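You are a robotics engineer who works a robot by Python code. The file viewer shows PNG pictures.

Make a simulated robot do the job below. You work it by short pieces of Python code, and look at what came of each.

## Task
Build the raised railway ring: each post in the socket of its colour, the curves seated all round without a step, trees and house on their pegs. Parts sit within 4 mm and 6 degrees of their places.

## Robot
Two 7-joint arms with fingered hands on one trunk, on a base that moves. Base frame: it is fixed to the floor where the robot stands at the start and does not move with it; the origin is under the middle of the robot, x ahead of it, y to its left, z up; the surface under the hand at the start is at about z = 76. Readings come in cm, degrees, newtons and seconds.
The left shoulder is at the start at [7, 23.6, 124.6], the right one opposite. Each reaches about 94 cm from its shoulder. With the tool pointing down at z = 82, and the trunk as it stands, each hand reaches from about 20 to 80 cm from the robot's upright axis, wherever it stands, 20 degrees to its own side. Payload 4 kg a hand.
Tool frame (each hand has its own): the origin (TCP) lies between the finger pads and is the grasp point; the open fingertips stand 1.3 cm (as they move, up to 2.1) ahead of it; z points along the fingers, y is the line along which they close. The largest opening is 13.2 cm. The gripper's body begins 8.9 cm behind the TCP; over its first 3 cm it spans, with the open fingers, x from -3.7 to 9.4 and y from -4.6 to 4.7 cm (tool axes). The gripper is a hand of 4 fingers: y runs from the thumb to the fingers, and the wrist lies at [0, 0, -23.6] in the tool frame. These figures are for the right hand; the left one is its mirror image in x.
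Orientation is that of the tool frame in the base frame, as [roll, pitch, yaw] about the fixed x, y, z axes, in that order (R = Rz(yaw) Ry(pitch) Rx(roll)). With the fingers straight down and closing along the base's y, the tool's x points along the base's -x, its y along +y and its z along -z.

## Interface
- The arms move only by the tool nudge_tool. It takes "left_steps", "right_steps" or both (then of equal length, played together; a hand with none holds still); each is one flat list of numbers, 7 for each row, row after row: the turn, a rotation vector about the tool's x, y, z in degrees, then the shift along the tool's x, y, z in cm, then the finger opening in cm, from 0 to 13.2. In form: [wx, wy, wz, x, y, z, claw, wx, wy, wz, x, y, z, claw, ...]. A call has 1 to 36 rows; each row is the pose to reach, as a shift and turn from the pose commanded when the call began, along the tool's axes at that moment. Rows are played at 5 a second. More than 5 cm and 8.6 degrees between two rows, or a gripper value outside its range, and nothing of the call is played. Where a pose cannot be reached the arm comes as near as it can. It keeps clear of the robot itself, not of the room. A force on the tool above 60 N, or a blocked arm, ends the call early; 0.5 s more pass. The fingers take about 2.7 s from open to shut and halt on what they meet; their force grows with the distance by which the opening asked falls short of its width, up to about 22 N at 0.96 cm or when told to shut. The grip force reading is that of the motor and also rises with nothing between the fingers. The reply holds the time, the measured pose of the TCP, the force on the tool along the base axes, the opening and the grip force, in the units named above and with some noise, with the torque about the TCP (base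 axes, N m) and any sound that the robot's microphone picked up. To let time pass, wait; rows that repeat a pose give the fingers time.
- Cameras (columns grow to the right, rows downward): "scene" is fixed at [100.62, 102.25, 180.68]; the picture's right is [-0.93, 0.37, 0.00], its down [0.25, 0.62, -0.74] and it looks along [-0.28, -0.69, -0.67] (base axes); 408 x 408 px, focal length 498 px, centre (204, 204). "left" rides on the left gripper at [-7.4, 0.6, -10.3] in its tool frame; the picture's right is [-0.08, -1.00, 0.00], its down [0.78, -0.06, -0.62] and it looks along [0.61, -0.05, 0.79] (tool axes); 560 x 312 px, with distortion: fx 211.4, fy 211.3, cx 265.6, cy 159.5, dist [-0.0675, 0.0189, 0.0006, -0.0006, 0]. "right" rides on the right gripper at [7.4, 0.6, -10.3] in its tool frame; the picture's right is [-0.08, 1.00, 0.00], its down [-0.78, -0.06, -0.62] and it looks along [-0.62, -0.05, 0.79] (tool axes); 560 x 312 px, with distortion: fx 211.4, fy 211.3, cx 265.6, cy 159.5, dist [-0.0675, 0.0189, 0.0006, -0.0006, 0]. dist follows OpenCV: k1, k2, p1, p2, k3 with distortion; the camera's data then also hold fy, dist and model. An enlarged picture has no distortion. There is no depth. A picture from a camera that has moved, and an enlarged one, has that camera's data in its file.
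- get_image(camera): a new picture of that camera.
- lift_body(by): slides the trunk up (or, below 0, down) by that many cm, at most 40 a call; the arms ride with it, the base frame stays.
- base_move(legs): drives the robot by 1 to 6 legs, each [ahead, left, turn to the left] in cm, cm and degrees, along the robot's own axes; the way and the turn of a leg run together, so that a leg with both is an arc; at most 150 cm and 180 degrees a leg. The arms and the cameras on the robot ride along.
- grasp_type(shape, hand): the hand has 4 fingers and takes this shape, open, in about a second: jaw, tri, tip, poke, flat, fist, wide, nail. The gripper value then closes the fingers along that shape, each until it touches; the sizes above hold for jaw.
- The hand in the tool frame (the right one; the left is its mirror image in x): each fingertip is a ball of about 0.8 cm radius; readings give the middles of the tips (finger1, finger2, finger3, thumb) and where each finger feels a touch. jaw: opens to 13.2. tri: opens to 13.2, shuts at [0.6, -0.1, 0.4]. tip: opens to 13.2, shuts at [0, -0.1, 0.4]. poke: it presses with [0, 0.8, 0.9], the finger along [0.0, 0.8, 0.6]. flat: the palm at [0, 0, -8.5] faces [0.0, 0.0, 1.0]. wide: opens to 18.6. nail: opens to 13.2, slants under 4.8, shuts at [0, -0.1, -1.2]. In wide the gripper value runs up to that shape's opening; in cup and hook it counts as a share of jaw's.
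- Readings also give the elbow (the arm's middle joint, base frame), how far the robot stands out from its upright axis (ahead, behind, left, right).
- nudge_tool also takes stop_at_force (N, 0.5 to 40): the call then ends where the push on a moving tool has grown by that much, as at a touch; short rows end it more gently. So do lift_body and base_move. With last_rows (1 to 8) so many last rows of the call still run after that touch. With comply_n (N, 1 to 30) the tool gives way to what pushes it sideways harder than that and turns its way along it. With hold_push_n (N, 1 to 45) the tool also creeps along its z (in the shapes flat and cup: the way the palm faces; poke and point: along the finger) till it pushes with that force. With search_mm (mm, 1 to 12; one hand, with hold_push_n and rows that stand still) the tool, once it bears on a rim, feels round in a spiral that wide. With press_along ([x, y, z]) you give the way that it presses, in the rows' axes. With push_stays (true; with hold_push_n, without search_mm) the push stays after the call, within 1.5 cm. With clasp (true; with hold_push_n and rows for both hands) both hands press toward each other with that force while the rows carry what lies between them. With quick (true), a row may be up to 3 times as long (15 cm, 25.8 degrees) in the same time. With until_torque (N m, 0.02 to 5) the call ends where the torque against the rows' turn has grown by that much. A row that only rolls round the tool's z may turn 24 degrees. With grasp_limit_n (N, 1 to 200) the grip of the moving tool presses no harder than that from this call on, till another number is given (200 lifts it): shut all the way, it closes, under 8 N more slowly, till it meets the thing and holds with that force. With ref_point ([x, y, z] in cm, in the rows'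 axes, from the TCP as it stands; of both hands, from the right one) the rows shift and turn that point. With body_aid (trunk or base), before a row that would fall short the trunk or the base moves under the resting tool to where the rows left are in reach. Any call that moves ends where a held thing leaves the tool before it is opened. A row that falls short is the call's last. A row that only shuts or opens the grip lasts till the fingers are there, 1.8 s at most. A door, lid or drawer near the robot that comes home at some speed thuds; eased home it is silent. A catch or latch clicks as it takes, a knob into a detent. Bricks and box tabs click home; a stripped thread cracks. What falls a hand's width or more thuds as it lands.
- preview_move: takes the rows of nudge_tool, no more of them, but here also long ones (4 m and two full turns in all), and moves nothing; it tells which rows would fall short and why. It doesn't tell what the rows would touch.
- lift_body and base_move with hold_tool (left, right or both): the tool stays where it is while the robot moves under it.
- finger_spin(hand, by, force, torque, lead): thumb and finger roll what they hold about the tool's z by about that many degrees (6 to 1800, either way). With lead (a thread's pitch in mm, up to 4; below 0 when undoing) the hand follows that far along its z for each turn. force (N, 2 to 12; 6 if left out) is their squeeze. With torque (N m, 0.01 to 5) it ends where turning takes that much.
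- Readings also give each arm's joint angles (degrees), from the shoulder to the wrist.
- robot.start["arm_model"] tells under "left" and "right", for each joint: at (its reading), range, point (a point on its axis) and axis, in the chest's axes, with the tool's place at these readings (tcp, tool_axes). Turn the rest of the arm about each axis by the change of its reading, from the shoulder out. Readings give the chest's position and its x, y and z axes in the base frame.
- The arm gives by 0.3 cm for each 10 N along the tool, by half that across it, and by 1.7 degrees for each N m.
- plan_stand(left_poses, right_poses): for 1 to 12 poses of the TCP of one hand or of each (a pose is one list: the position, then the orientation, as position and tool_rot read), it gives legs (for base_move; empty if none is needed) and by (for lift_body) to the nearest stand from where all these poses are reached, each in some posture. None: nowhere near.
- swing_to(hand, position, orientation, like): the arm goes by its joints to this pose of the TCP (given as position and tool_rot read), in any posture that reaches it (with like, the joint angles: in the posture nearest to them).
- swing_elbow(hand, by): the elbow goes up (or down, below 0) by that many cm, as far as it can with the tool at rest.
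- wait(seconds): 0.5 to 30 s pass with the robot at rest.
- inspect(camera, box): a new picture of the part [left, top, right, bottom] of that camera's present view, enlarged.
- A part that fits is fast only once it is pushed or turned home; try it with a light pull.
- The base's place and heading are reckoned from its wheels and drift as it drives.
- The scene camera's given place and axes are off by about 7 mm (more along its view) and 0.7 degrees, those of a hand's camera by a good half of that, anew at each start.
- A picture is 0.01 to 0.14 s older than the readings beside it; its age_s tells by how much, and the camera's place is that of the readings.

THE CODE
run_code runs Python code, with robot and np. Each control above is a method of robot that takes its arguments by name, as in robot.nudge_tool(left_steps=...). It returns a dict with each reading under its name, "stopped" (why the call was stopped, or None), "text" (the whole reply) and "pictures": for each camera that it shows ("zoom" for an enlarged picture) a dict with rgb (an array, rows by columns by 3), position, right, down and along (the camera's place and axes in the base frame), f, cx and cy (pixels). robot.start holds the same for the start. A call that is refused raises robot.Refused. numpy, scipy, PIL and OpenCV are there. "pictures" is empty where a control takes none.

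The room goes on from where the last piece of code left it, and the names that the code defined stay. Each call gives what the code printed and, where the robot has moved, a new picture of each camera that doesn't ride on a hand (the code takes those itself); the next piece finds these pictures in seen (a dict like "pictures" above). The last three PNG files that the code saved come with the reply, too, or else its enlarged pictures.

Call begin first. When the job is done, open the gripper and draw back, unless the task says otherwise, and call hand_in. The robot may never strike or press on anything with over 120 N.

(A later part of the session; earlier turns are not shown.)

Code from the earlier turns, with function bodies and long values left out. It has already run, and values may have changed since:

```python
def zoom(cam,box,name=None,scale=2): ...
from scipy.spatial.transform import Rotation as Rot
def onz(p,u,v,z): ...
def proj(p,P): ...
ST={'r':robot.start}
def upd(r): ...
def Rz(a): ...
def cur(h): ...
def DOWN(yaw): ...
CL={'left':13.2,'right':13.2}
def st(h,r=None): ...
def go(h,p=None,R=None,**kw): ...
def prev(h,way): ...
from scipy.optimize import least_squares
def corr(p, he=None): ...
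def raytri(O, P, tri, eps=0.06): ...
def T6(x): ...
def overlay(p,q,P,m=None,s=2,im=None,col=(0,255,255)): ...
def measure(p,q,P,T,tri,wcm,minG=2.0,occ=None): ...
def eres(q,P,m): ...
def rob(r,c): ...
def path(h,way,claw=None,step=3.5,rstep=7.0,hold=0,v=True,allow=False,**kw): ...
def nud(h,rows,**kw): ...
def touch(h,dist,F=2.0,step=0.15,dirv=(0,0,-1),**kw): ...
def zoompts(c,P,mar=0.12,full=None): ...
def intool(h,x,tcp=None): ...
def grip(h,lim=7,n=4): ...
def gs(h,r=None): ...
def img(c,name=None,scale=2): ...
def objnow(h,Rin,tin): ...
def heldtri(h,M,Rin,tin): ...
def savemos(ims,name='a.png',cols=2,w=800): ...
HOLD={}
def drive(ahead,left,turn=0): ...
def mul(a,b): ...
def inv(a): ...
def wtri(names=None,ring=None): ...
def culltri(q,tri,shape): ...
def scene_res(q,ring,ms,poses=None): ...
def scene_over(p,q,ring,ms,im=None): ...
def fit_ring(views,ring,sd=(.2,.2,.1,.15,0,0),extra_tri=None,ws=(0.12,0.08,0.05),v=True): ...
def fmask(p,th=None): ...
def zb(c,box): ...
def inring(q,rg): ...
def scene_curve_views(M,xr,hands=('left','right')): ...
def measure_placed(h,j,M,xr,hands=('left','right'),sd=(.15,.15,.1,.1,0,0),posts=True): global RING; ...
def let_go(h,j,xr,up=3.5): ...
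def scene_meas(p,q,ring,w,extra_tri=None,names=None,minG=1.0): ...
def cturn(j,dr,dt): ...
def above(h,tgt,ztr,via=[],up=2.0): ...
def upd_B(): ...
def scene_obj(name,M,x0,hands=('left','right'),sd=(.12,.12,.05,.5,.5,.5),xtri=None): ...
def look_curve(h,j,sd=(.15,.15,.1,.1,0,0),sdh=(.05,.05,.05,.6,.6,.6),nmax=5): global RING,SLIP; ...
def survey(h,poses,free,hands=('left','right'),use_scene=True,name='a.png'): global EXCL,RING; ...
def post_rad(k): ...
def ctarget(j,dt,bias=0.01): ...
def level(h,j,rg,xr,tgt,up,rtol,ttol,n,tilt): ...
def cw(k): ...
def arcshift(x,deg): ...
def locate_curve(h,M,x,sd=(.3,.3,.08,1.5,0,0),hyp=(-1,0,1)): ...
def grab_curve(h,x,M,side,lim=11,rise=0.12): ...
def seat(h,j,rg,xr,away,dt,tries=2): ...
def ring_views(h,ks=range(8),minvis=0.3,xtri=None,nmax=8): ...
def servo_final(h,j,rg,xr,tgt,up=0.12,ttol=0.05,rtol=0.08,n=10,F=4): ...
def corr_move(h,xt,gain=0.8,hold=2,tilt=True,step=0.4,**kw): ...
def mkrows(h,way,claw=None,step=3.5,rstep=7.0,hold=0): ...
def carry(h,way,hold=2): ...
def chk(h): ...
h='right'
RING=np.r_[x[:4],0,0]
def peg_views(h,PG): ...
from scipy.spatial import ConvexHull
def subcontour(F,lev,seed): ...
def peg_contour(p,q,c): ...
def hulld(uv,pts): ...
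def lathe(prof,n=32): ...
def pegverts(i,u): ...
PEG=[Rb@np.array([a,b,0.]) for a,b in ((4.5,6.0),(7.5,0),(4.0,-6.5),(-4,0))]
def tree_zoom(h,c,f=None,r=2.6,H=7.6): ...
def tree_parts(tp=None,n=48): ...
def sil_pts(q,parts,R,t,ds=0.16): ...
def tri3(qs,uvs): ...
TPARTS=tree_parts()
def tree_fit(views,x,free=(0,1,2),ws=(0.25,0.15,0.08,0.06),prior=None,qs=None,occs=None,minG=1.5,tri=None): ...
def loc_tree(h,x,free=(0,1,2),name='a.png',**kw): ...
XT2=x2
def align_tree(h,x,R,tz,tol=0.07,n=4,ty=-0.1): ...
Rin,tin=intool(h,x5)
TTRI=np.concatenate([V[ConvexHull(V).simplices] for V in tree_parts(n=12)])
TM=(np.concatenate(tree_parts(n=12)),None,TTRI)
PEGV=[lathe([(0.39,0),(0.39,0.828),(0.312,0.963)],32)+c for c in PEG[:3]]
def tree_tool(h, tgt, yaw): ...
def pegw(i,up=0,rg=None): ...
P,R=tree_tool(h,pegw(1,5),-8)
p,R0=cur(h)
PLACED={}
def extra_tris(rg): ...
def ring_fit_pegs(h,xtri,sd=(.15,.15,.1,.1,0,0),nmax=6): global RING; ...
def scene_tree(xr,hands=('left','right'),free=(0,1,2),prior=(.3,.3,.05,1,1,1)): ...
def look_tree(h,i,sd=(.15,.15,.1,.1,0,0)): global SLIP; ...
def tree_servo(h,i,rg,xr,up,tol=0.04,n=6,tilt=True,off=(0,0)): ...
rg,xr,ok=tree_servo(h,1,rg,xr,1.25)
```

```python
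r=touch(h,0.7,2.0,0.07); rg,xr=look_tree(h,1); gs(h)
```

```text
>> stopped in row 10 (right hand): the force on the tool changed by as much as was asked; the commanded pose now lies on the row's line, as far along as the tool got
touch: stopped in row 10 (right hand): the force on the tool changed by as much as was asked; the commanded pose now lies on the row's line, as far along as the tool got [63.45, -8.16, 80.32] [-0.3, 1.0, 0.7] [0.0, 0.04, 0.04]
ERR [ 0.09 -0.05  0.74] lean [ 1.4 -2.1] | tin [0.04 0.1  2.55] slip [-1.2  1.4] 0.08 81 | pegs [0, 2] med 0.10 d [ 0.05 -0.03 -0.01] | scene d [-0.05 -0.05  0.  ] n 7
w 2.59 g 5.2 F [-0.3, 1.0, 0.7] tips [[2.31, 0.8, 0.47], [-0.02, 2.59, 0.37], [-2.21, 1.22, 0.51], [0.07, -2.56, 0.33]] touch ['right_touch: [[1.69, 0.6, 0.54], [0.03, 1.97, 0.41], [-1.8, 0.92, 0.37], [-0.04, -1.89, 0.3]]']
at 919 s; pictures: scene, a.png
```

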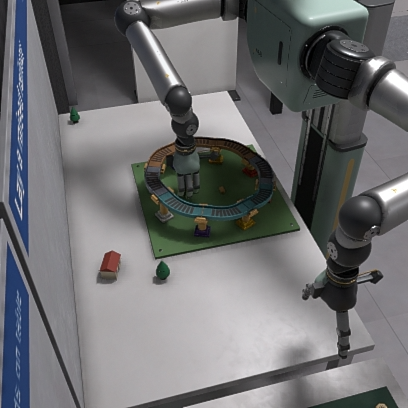

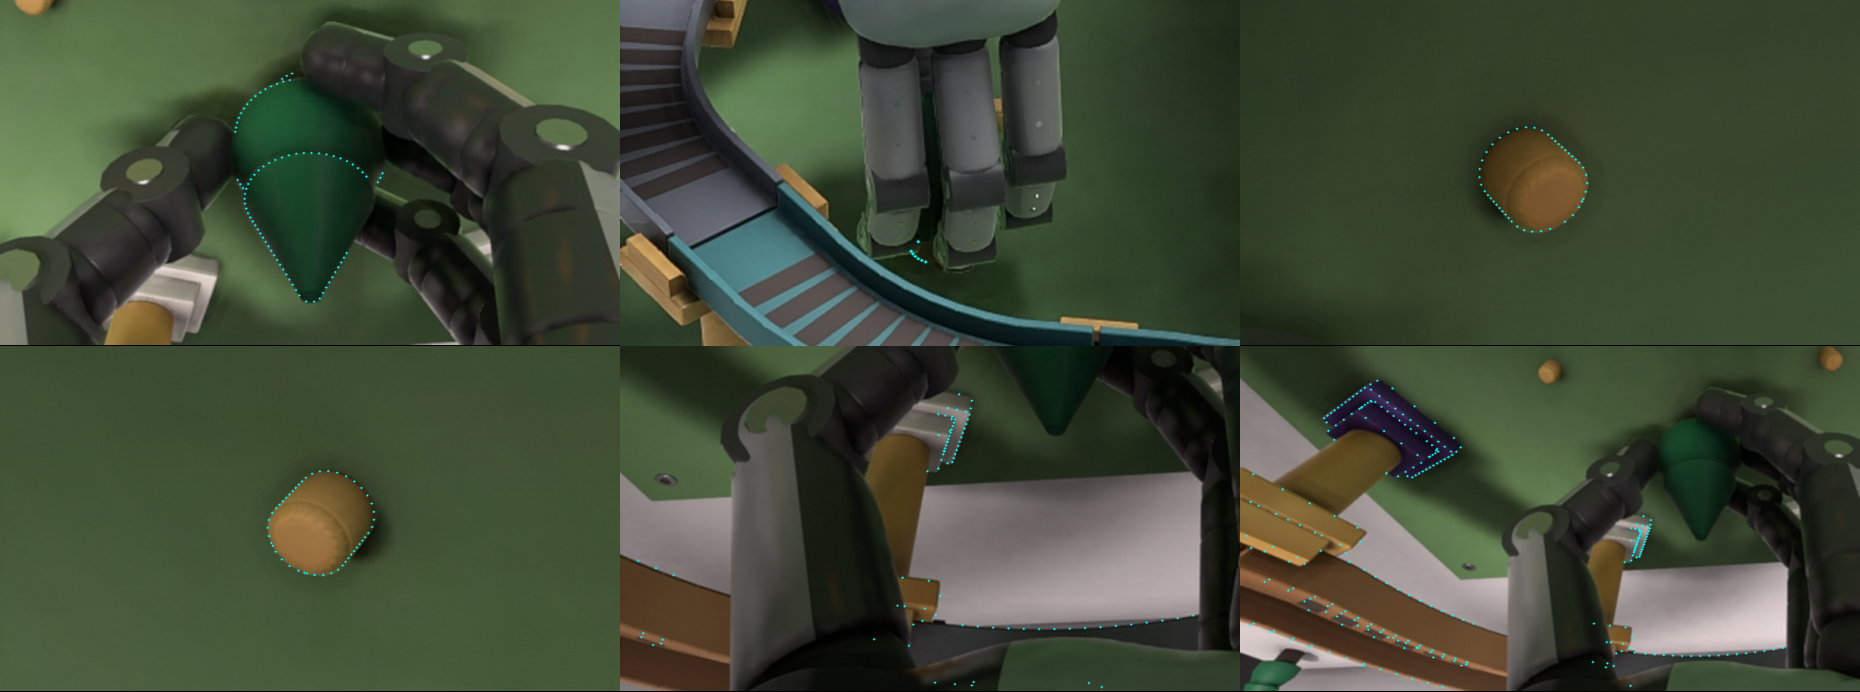

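```python
rg,xr,ok=tree_servo(h,1,rg,xr,0.8,0.04,3); print(ok)
r=touch(h,0.5,2.5,0.07); rg,xr=look_tree(h,1); gs(h)
```

```text
ERR [-0.07 -0.01  0.71] lean [-0.7  0.1] | tin [0.07 0.1  2.53] slip [-0.  -0.6] 0.061 79 | pegs [0, 2] med 0.09 d [ 0.03 -0.03 -0.01] | scene d [ 0.01 -0.12  0.  ] n 6
ERR [-0.    0.04  0.74] lean [-0.5  0.5] | tin [0.08 0.09 2.53] slip [0.4 0. ] 0.067 79 | pegs [0, 2] med 0.09 d [ 0.03 -0.04 -0.01] | scene d [ 0.05 -0.19  0.  ] n 9
True
touch: None [63.34, -8.03, 80.05] [-0.5, -1.0, 0.6] [0.01, -0.01, -0.01]
ERR [-0.04  0.02  0.4 ] lean [-0.8  0.6] | tin [0.07 0.09 2.53] slip [ 0.  -0.3] 0.059 80 | pegs [0, 2] med 0.09 d [ 0.03 -0.04 -0.02] | scene d [-0.03  0.01  0.  ] n 5
w 2.58 g 5.2 F [-0.5, -1.0, 0.6] tips [[2.31, 0.8, 0.47], [0.0, 2.53, 0.53], [-2.21, 1.22, 0.51], [0.07, -2.56, 0.33]] touch ['right_touch: [[1.74, 0.62, 0.5], [0.02, 1.92, 0.53], [-1.76, 0.85, 0.39], [0.05, -1.95, 0.34]]']
at 923 s; pictures: scene, a.png
```

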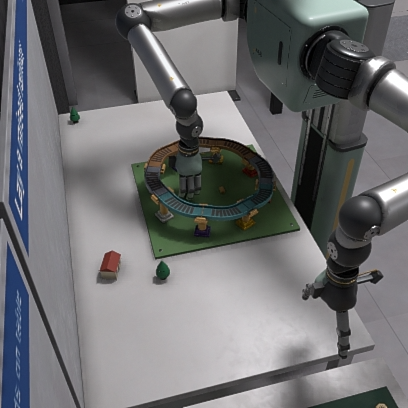

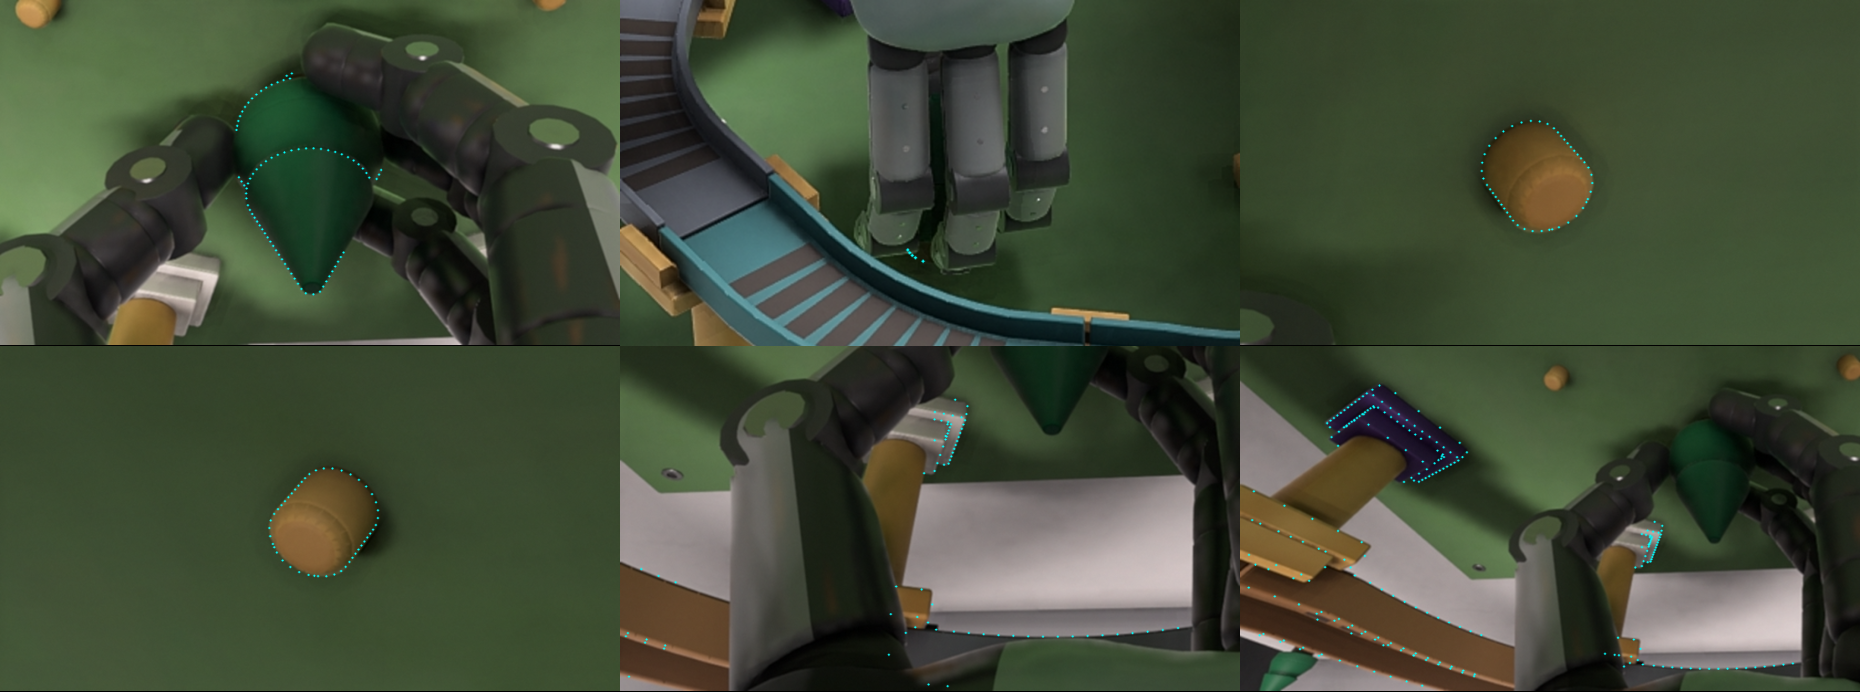

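```python
r=touch(h,0.7,2.5,0.07); rg,xr=look_tree(h,1); gs(h)
```

```text
>> stopped in row 10 (right hand): the force on the tool changed by as much as was asked; the commanded pose now lies on the row's line, as far along as the tool got
touch: stopped in row 10 (right hand): the force on the tool changed by as much as was asked; the commanded pose now lies on the row's line, as far along as the tool got [63.25, -7.91, 79.53] [0.1, 0.1, 0.4] [-0.01, 0.05, 0.0]
ERR [ 0.03  0.05 -0.11] lean [ 0.3 -0.1] | tin [0.1  0.1  2.52] slip [-0.2  1.3] 0.08 82 | pegs [0, 2] med 0.10 d [ 0.03 -0.03 -0.02] | scene d [-0.02 -0.07  0.  ] n 9
w 2.53 g 5.2 F [0.1, 0.1, 0.4] tips [[2.31, 0.8, 0.47], [0.0, 2.53, 0.53], [-2.21, 1.22, 0.51], [0.07, -2.56, 0.33]] touch ['right_touch: [[1.68, 0.53, 0.5], [-0.01, 1.94, 0.48], [-1.81, 0.91, 0.51], [-0.03, -1.92, 0.3]]']
at 926 s; pictures: scene, a.png
```

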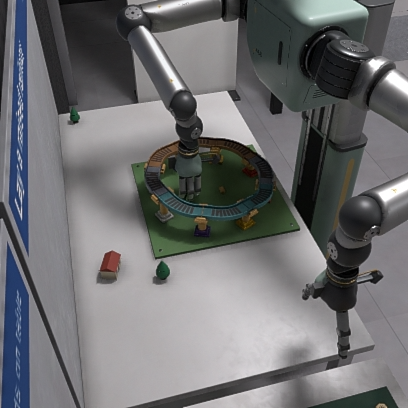

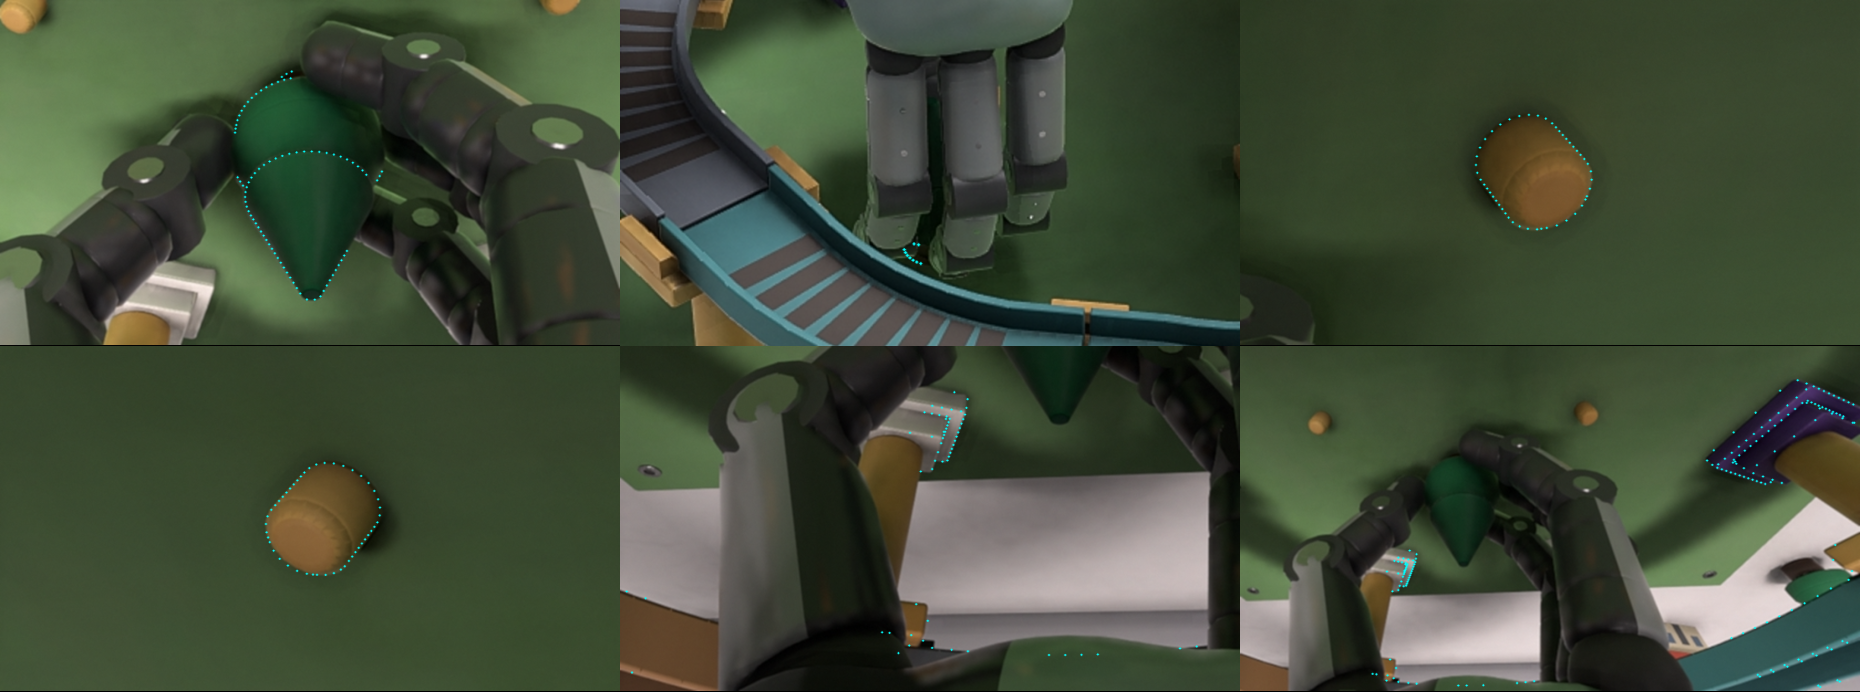

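```python
def tree_release(h,i,xr):
    for w in (3.2,4.2,5.2): CL[h]=w; nud(h,[[0,0,0,0,0,0,w]]*2)
    gs(h); p,R=cur(h); go(h,p+[0,0,1.5],R,step=0.8,hold=2,v=False)
    return tree_check(h,i,xr)
def tree_check(h,i,xr):
    xr=np.r_[xr[:2],0,xr[3],0,0]; PLACED[i]=(TTRI,xr)
    rg,ims,txt=ring_fit_pegs(h,np.zeros((0,3,3)))
    x,inf=loc_tree(h,mul(rg,xr),free=(0,1,2,4,5),prior=(1,1,.3,1,5,5),ws=(0.16,0.09,0.06),minG=1.0); xr=mul(inv(rg),x); PLACED[i]=(TTRI,xr)
    print('TREE',i,'err',(xr[:3]-PEG[i]).round(2),'lean',np.degrees(T6(xr)[0][:2,2]).round(1),txt); return xr
xr=tree_release(h,1,xr)
p,R=cur(h); path(h,[([p[0],p[1],93],R)],step=2,hold=1); zoom('scene',[155,150,235,230],'s.png',2)
```

```text
w 5.07 g 0.1 F [-0.6, 1.1, -1.2] tips [[2.28, 3.37, 0.63], [0.02, 3.38, 0.52], [-2.22, 3.46, 0.46], [0.02, -3.47, 0.44]] touch []
tree [63.219 -7.876 77.192 -7.906  0.186  0.335] 0.125 141 0.89 sig [0.018 0.012 0.026 0.296 0.209]
TREE 1 err [-0.08  0.07 -0.  ] lean [ 0.1 -0.4] pegs [0, 2] med 0.08 d [-0.    0.05  0.  ]
right pos [63.3, -8.06, 93.08] rot [-179.1, 3.4, 172.2] F [-0.3, 0.5, 0.1] w 5.08 g 0.0 q [104.7, 11.6, -109.8, 125.4, -70.5, -0.4, 118.8]
at 932 s; pictures: scene, a.png, s.png
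```

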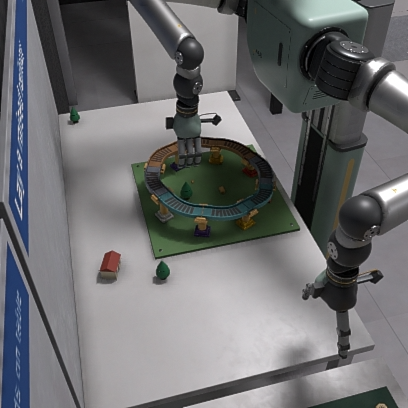

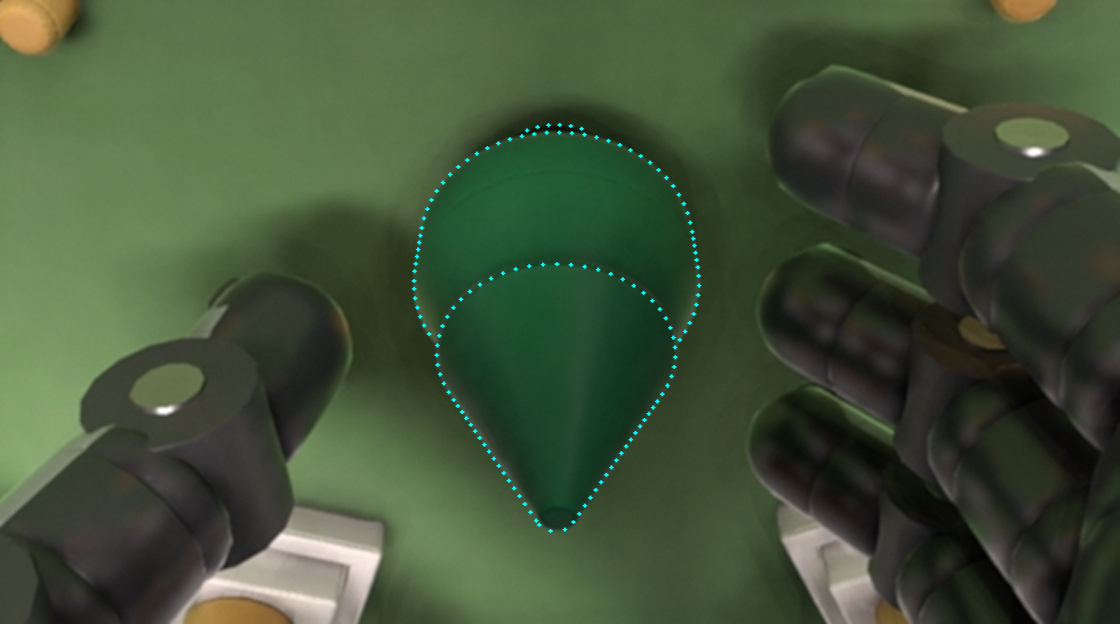

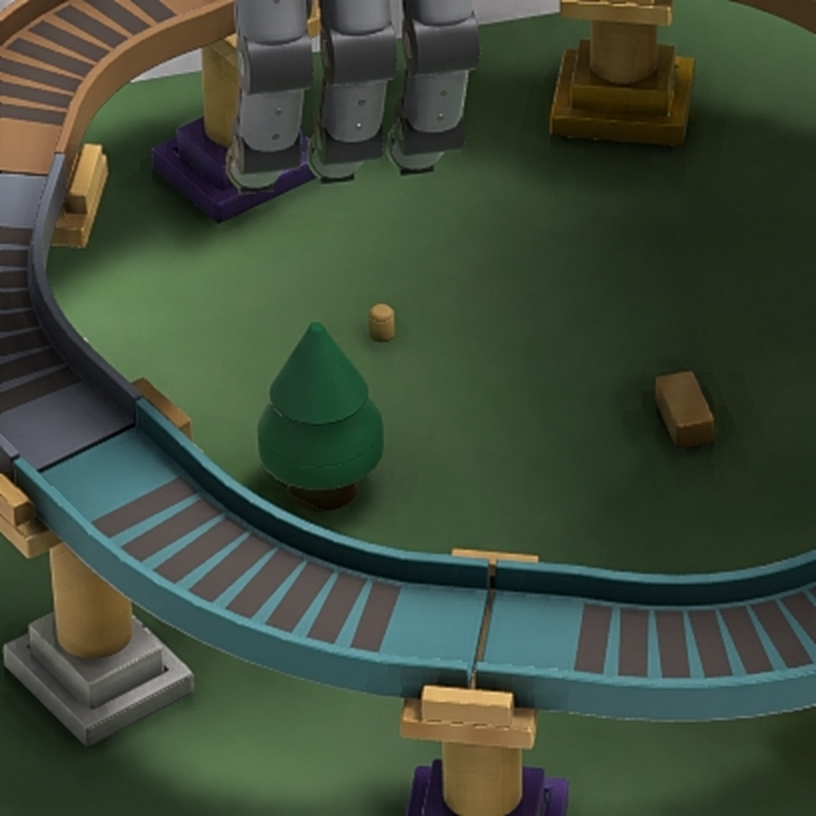

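```python
go(h,[66,-20,94],DOWN(0),claw=6,hold=1)
drive(0,-8)
way=[([74,-55,93],DOWN(20)),([78,-66,87],DOWN(30))]
prev(h,way+[([86.1,-65.5,85],DOWN(30)),([86.1,-65.5,78.4],DOWN(30))]); path(h,way,hold=2); f=img(h,'h.png')
xt,inf=loc_tree(h,XT2,ws=(0.6,0.35,0.15,0.08)); zoom('scene',[45,60,125,140],'s.png',2)
```

```text
right pos [66.06, -20.03, 94.11] rot [179.7, -0.2, 180.0] F [-0.6, -0.5, -0.2] w 5.85 g 0.1 q [108.5, 34.7, -116.2, 129.6, -68.2, 2.1, 91.0]
None [26.65, -12.67, -0.6] [27.17, -12.9, 127.48]
every row is in reach
right fingertips at the last pose, as now bent (base frame): [[82.3, -63.5, 77.8], [84.3, -62.3, 77.9], [86.2, -61.1, 78.0], [88.1, -68.9, 78.0]]
right pos [78.16, -65.96, 87.0] rot [-180.0, 0.4, -150.2] F [0.5, -0.4, -1.0] w 5.87 g 0.1 q [100.0, 63.3, -123.1, 77.9, -66.7, 9.4, -15.3]
tree [ 86.108 -65.533  75.906  -8.      0.      0.   ] 0.059 149 0.95 sig [0.024 0.008 0.03 ]
at 938 s; pictures: scene, h.png, a.png, s.png
```

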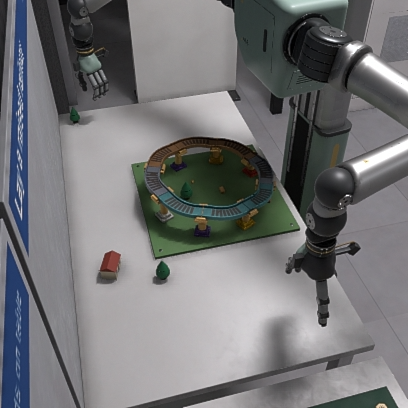

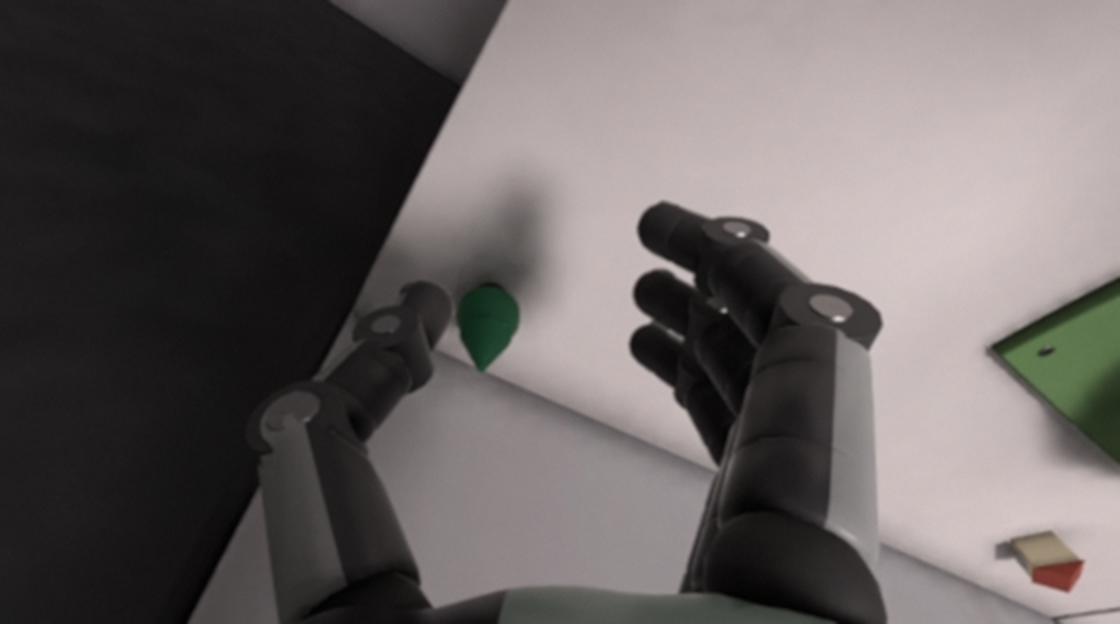

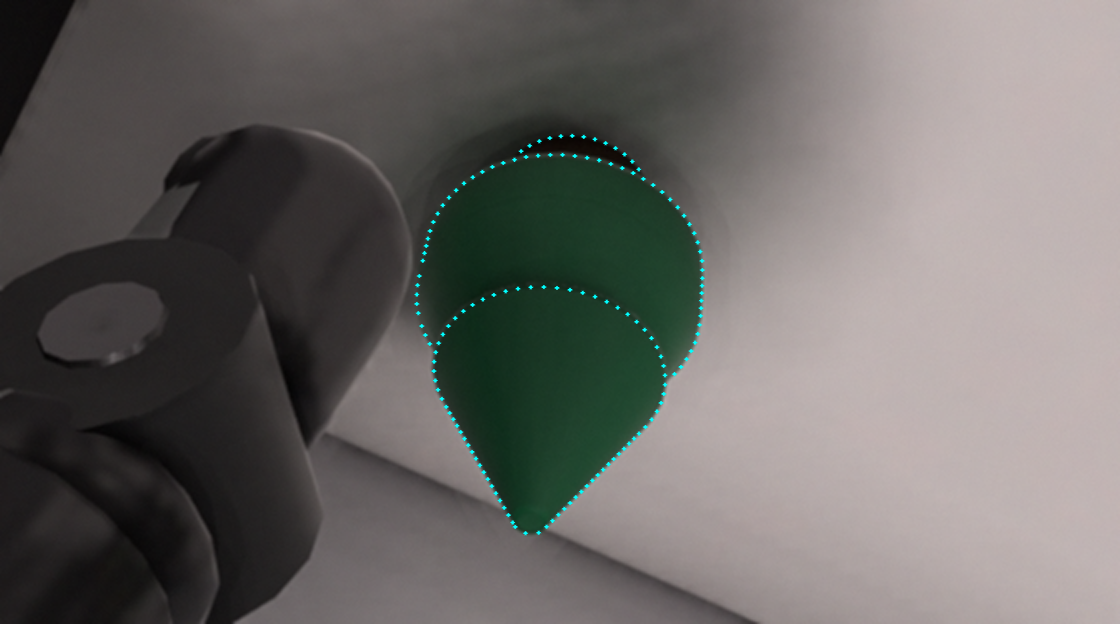

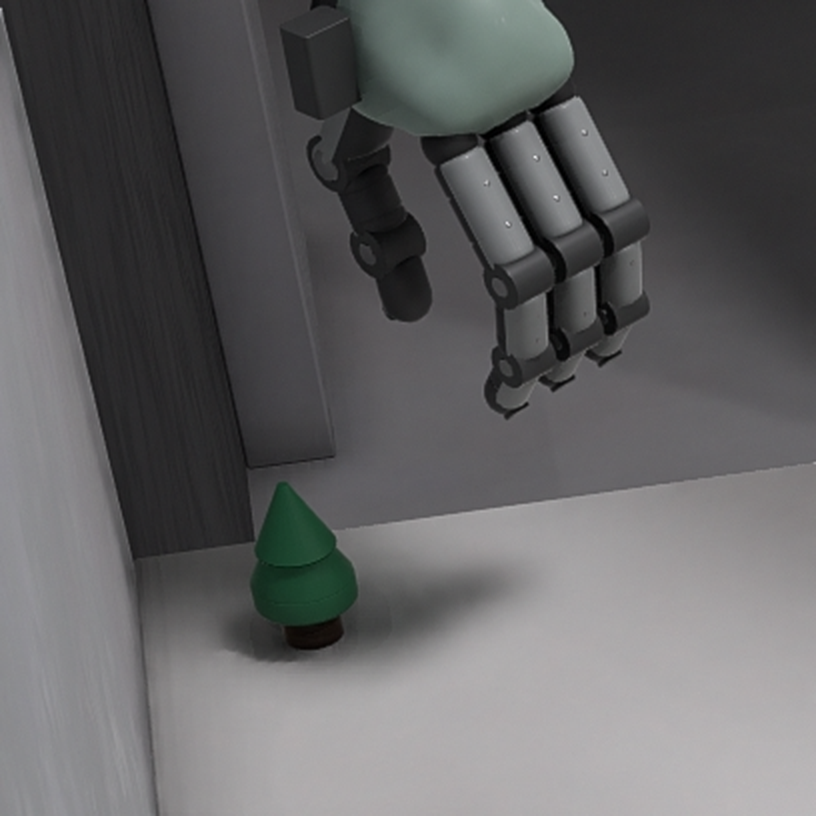

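```python
q=corr(f)
print('dark wall foot',[onz(q,u/2,v/2,0).round(1) for u,v in ((332,2),(458,84))])
wp=[onz(q,u/2,v/2,75.9) for u,v in ((440,353),(712,472),(885,546))]; print('back board foot',np.round(wp,1))
print('table edge',[onz(q,u/2,v/2,75.9).round(1) for u,v in ((508,2),(358,300))])
d=(wp[1]-wp[0])[:2]; d/=np.linalg.norm(d); nrm=np.array([d[1],-d[0]]); print('dist',(wp[0][:2]-xt[:2])@nrm,np.degrees(np.arctan2(nrm[1],nrm[0])))
for yw in (25,30,35):
    R=DOWN(yw); pts=np.array([[-6.1,s*0.7,-12] for s in (1,-1)]+[[s*0.95,-6.85,-4.5] for s in (1,-1)]+[[-3.2,y,-4] for y in (2,6.2)])@R.T
    print(yw,(pts[:,:2]@nrm).round(2))
```

```text
dark wall foot [array([  88.6, -103.9,    0. ]), array([ 92.3, -77.2,   0. ])]
back board foot [[ 92.3 -67.   75.9]
 [ 96.4 -38.7  75.9]
 [101.1  -5.7  75.9]]
table edge [array([ 71.6, -70.6,  75.9]), array([ 90.1, -73.2,  75.9])]
dist 6.3636315793689215 -8.240793779931758
25 [ 4.72  5.49  2.96  4.55  1.58 -0.72]
30 [ 4.36  5.22  3.49  4.99  1.28 -1.32]
35 [ 3.96  4.92  4.    5.38  0.96 -1.92]
at 938 s; pictures: none, as the robot has not moved
```

```python
Rg=DOWN(30)
path(h,[([xt[0]-2,xt[1],85],Rg)],claw=5.4,step=2,hold=1); go(h,[xt[0],xt[1],85],Rg,step=0.5,hold=2,stop_at_force=2.5)
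xt,inf=loc_tree(h,xt)
xt=align_tree(h,xt,Rg,4.5,0.2,1); xt=align_tree(h,xt,Rg,2.55,0.12,3)
go(h,claw=4.7,hold=2); xt,inf=loc_tree(h,xt); t=intool(h,xt)[1]; print(t); gs(h)
assert abs(t[0])<0.15 and abs(t[1]+0.1)<0.18 and abs(t[2]-2.55)<0.16
r=grip(h,7); r=upd(robot.wait(seconds=0.8)); gs(h,r)
x5,inf=loc_tree(h,xt,free=(0,1,2,4,5),prior=(1,1,.3,1,5,5)); print(intool(h,x5)[1])
```

```text
right pos [84.01, -65.4, 84.77] rot [179.8, -0.5, -149.7] F [0.0, -0.4, -0.5] w 5.4 g 0.1 q [96.1, 49.7, -128.0, 60.8, -62.3, 19.1, -16.6]
right pos [86.18, -65.67, 85.15] rot [179.7, 0.1, -149.8] F [-0.2, 0.6, 0.6] w 5.4 g 0.1 q [94.2, 46.0, -127.2, 53.4, -62.9, 22.2, -19.0]
tree [ 86.041 -65.399  75.824  -8.      0.      0.   ] 0.05 143 0.94 sig [0.013 0.009 0.028]
tree [ 86.038 -65.358  75.747  -8.      0.      0.   ] 0.081 135 0.88 sig [0.018 0.009 0.024]
  tin [-0.153 -0.066  4.631]
tree [ 86.049 -65.394  75.792  -8.      0.      0.   ] 0.08 132 0.78 sig [0.015 0.008 0.019]
  tin [ 0.193 -0.046  2.642]
tree [ 85.977 -65.418  75.901  -8.      0.      0.   ] 0.069 135 0.81 sig [0.013 0.007 0.018]
  tin [ 0.122 -0.114  2.433]
tree [ 86.094 -65.554  75.809  -8.      0.      0.   ] 0.077 135 0.82 sig [0.014 0.008 0.018]
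  tin [ 0.009 -0.018  2.594]
right pos [86.04, -65.47, 78.47] rot [179.8, 0.1, -149.8] F [-0.1, -0.4, -0.4] w 4.78 g 0.1 q [84.8, 42.3, -126.2, 46.0, -56.3, 23.4, -18.8]
tree [ 86.089 -65.548  75.821  -8.      0.      0.   ] 0.065 134 0.81 sig [0.013 0.008 0.018]
[ 0.002 -0.021  2.57 ]
w 4.78 g 0.1 F [-0.1, -0.4, -0.4] tips [[2.32, 3.23, 0.5], [-0.04, 3.26, 0.48], [-2.23, 3.19, 0.47], [-0.05, -3.34, 0.29]] touch []
w 2.56 g 1.3 F [-0.1, -0.8, 0.5] tips [[2.34, 0.85, 0.65], [0.0, 2.75, 0.49], [-2.3, 1.04, 0.64], [-0.02, -2.96, 0.43]] touch ['right_touch: [[1.66, 0.62, 0.64], -, [-1.69, 0.63, 0.64], [-0.13, -2.12, 0.37]]']
w 2.47 g 7.0 F [0.1, -0.3, 0.2] tips [[2.35, 0.79, 0.48], [0.0, 2.39, 0.49], [-2.27, 0.98, 0.65], [-0.03, -2.68, 0.36]] touch ['right_touch: [[1.68, 0.54, 0.51], [0.1, 1.76, 0.53], [-1.77, 0.59, 0.59], [-0.13, -1.98, 0.28]]']
tree [ 85.996 -65.671  75.938  -8.     -0.496   0.148] 0.053 80 0.93 sig [0.032 0.018 0.035 0.356 0.321]
[ 0.144 -0.081  2.442]
at 951 s; pictures: scene, a.png
```

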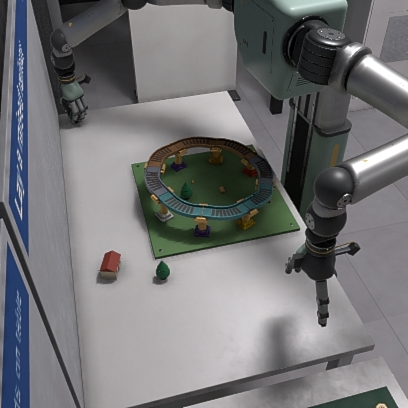

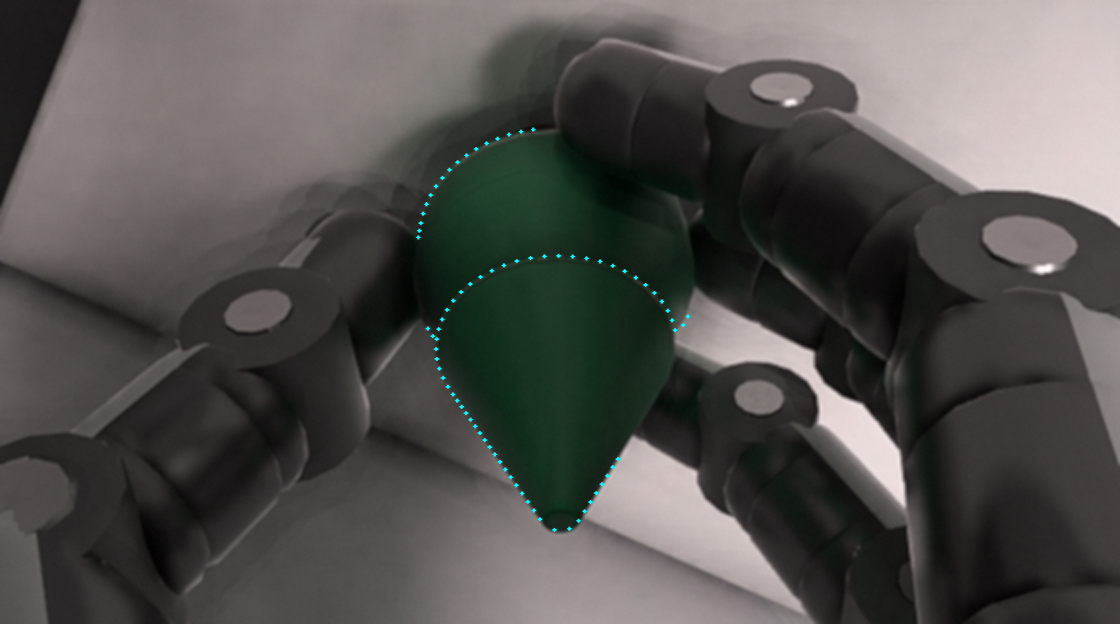

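```python
Rin,tin=intool(h,x5); p,R=cur(h)
go(h,p+[-0.2,0,2],R,step=0.6,hold=1,v=False); go(h,p+[-4,1,6],R,step=1.2,hold=2); img(h)
x5,inf=loc_tree(h,objnow(h,Rin,tin),free=(0,1,2,4,5),prior=(1,1,.3,1,5,5)); Rin,tin=intool(h,x5); print(tin); gs(h); HOLD[h]=[TM,Rin,tin]
P,R=tree_tool(h,pegw(2,8),97); print(P)
p,R0=cur(h); way=[([78,-58,93],R0),([P[0],P[1],93],R)]; prev(h,way+[(P,R),(P-[0,0,8],R)])
carry(h,way); go(h,P,R,hold=2); f=img(h,'h.png'); gs(h)
rg,xr=look_tree(h,2,sd=(.5,.5,.1,.4,0,0)); rg,xr=look_tree(h,2); print(RING)
```

```text
right pos [82.06, -64.6, 84.31] rot [179.8, 0.1, -149.8] F [0.1, 0.1, -0.4] w 2.47 g 6.9 q [95.2, 54.8, -123.4, 68.0, -63.4, 13.5, -15.4]
tree [ 81.961 -64.688  81.723  -7.931   0.224  -1.053] 0.038 80 0.96 sig [0.027 0.013 0.029 0.315 0.227]
[ 0.073 -0.135  2.59 ]
w 2.47 g 6.9 F [0.1, 0.1, -0.4] tips [[2.35, 0.79, 0.48], [0.0, 2.39, 0.49], [-2.27, 0.98, 0.65], [-0.03, -2.68, 0.36]] touch ['right_touch: [[1.69, 0.57, 0.52], [0.14, 1.81, 0.49], [-1.8, 0.5, 0.58], [-0.04, -2.05, 0.3]]']
[ 58.86  -13.875  87.775]
every row is in reach
right fingertips at the last pose, as now bent (base frame): [[59.8, -19.9, 92.6], [58.2, -17.7, 92.6], [59.6, -15.4, 92.6], [63.4, -17.6, 92.8]]
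right pos [59.06, -13.91, 87.87] rot [179.2, 1.4, -82.7] F [0.9, 0.0, -0.7] w 2.49 g 6.3 q [97.7, 8.7, -112.0, 125.0, -67.0, -5.1, 15.6]
w 2.49 g 6.3 F [0.9, 0.0, -0.7] tips [[2.35, 0.79, 0.48], [0.0, 2.5, 0.49], [-2.27, 0.98, 0.65], [-0.03, -2.65, 0.3]] touch ['right_touch: [[1.72, 0.59, 0.53], [0.11, 1.83, 0.54], [-1.8, 0.5, 0.55], [-0.1, -1.99, 0.26]]']
ERR [-0.07  0.13  8.26] lean [-0.2 -1.2] | tin [ 0.08 -0.08  2.56] slip [-0.1 -1.2] 0.094 79 | pegs [0, 2] med 0.09 d [ 0. -0. -0.] | scene d [ 0.06  0.09 -0.01] n 63
ERR [-0.07  0.15  8.28] lean [-0.3 -1.8] | tin [ 0.05 -0.08  2.53] slip [ 0.1 -0.6] 0.094 79 | pegs [0, 2] med 0.09 d [-0. -0. -0.] | scene d [ 0.08  0.13 -0.01] n 62
[55.966 -6.931 77.097 14.446  0.     0.   ]
at 966 s; pictures: scene, h.png, a.png
```

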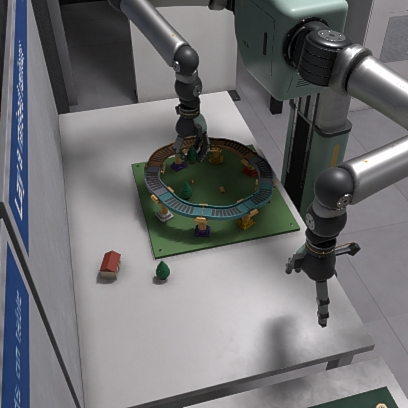

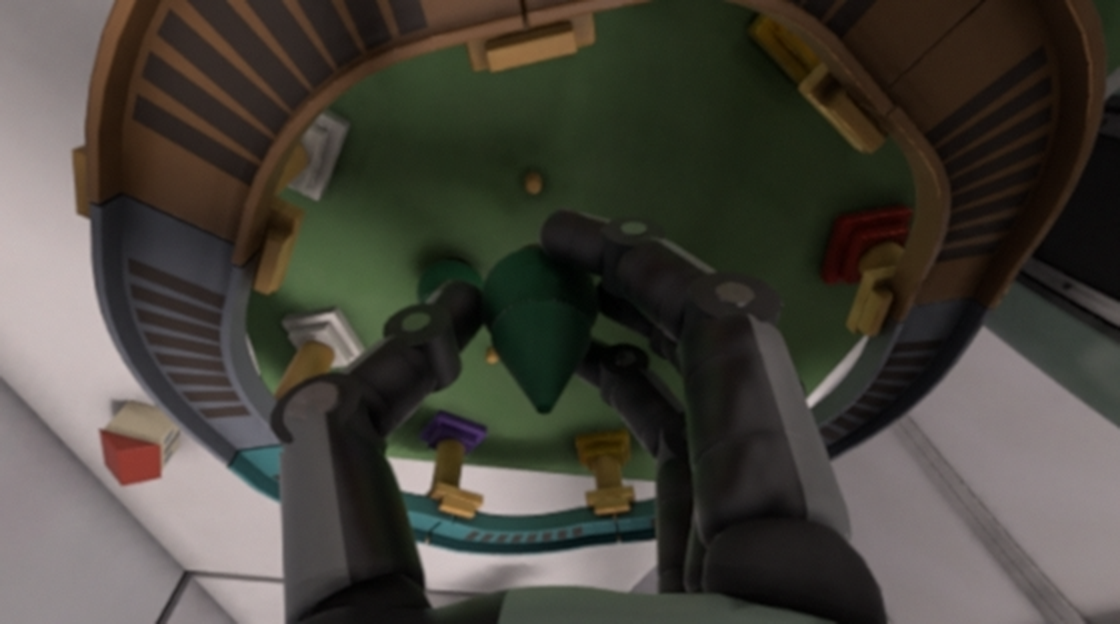

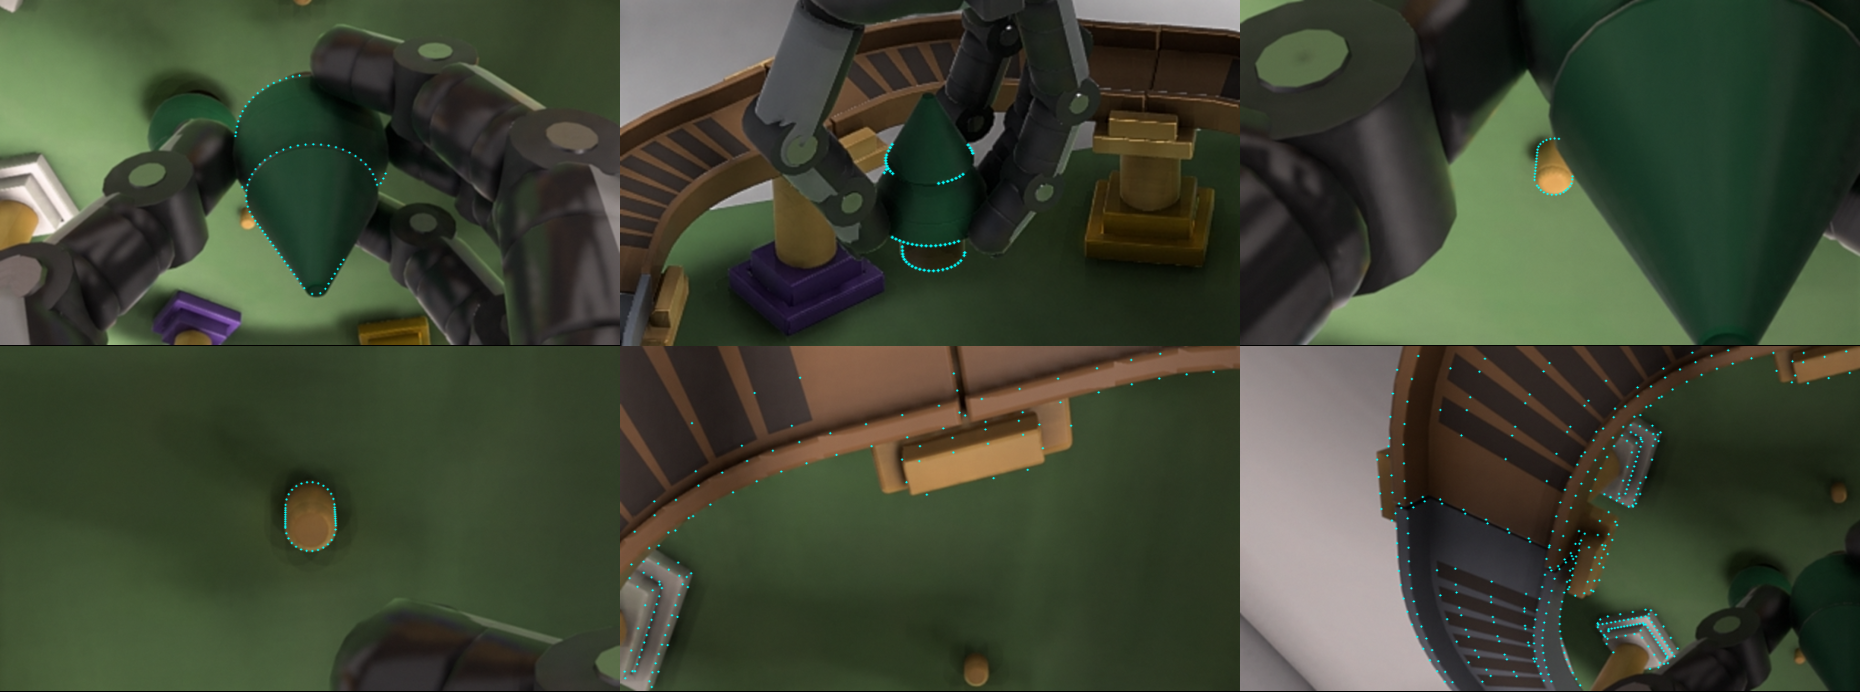

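```python
def look_tree(h,i,sd=(.15,.15,.1,.1,0,0)):
    global SLIP
    M,Rin,tin=HOLD[h]; img(h); x0=objnow(h,Rin,tin)
    R,t=T6(x0); p=zoompts(h,lathe([(2.3,-0.2),(2.3,3),(0.5,6.8)],12)@R.T+t,mar=0.05); x0=objnow(h,Rin,tin); oc=fmask(p); tp,tR=cur(h)
    x,inf=tree_fit([p],x0,(0,1,2,4,5),ws=(0.16,0.09,0.06),prior=(.2,.2,.06,1,1.5,1.5),minG=1.0)
    rg,ims,txt=ring_fit_pegs(h,heldtri(h,M,*intool(h,x)),sd); xr=mul(inv(rg),x); xr0=xr.copy()
    ps,qs,occ=scene_curve_views(TM,xr); other=np.concatenate([wtri(None,np.zeros(6)),extra_tris(np.zeros(6))]); other=culltri(qs,other,ps['rgb'].shape)
    R,t=T6(xr); P,T,_=sil_pts(qs,TPARTS,R,t); n=measure(ps,qs,P,T,other,0.2,1.5,occ)[2].sum(); sim=[]
    if n>25:
        xr,inf=tree_fit([p,ps],mul(inv(rg),x0),(0,1,2,4,5),ws=(0.18,0.1,0.07),prior=(.2,.2,.06,1,1.5,1.5),qs=[inring(corr(p),rg),qs],occs=[oc,occ],tri=other,minG=1.2); sim=[inf['ims'][1][180:636]]
    Ro,to=T6(mul(rg,xr)); R2,t2=intool(h,mul(rg,xr)); SLIP=np.degrees(Rot.from_matrix(R2@Rin.T).as_rotvec()); HOLD[h]=[M,R2,t2]
    e=xr[:3]-PEG[i]; ax=np.degrees(T6(xr)[0][:2,2])
    print('ERR',e.round(2),'lean',ax.round(1),'| tin',t2.round(2),'slip',SLIP[:2].round(1),inf['med'],inf['n'],'|',txt,'| hand only',(xr0-xr)[:3].round(2),'scene n',n)
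    savemos(inf['ims'][:1]+sim+ims[:4],'a.png',3,620); return rg,xr
rg,xr=look_tree(h,2); rg,xr=look_tree(h,2)
rg,xr,ok=tree_servo(h,2,rg,xr,4.5,0.2,1); rg,xr,ok=tree_servo(h,2,rg,xr,2.0,0.15,2); rg,xr,ok=tree_servo(h,2,rg,xr,1.2); print(ok); st(h)
```

```text
ERR [-0.02  0.15  8.22] lean [-0.7 -0.8] | tin [ 0.05 -0.14  2.6 ] slip [0.6 0.9] 0.196 142 | pegs [0, 2] med 0.09 d [-0. -0. -0.] | hand only [-0.05  0.01  0.08] scene n 61
ERR [-0.01  0.13  8.21] lean [-0.9 -0.6] | tin [ 0.06 -0.15  2.6 ] slip [0.2 0.2] 0.19 146 | pegs [0, 2] med 0.09 d [-0. -0. -0.] | hand only [-0.05  0.04  0.04] scene n 61
ERR [-0.08 -0.07  4.5 ] lean [-0.   0.2] | tin [ 0.03 -0.14  2.59] slip [-0.  -0.1] 0.134 146 | pegs [0, 2] med 0.10 d [ 0. -0. -0.] | hand only [-0.03  0.02  0.01] scene n 66
ERR [-0.06 -0.03  2.02] lean [0.4 0.1] | tin [ 0.06 -0.12  2.6 ] slip [-0.4 -0.1] 0.115 148 | pegs [0] med 0.14 d [-0. -0. -0.] | hand only [-0.02 -0.02  0.05] scene n 64
ERR [-0.06  0.06  1.09] lean [ 0.5 -0.5] | tin [ 0.05 -0.09  2.6 ] slip [-0.4 -0.2] 0.132 146 | pegs [0] med 0.16 d [-0.01 -0.   -0.01] | hand only [ 0.01 -0.02  0.04] scene n 63
ERR [0.02 0.02 1.19] lean [ 0.  -0.1] | tin [ 0.06 -0.1   2.6 ] slip [0.1 0.1] 0.129 147 | pegs [0] med 0.19 d [-0.01 -0.   -0.01] | hand only [ 0.   -0.02  0.04] scene n 61
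True
right pos [58.995, -13.956, 80.897] rot [179.075, 0.524, -82.774] F [-0.6, 0.2, 0.5] w 2.48 g 6.9 q [89.7, 5.7, -119.8, 116.9, -62.4, -12.6, 10.1]
at 975 s; pictures: scene, a.png
```

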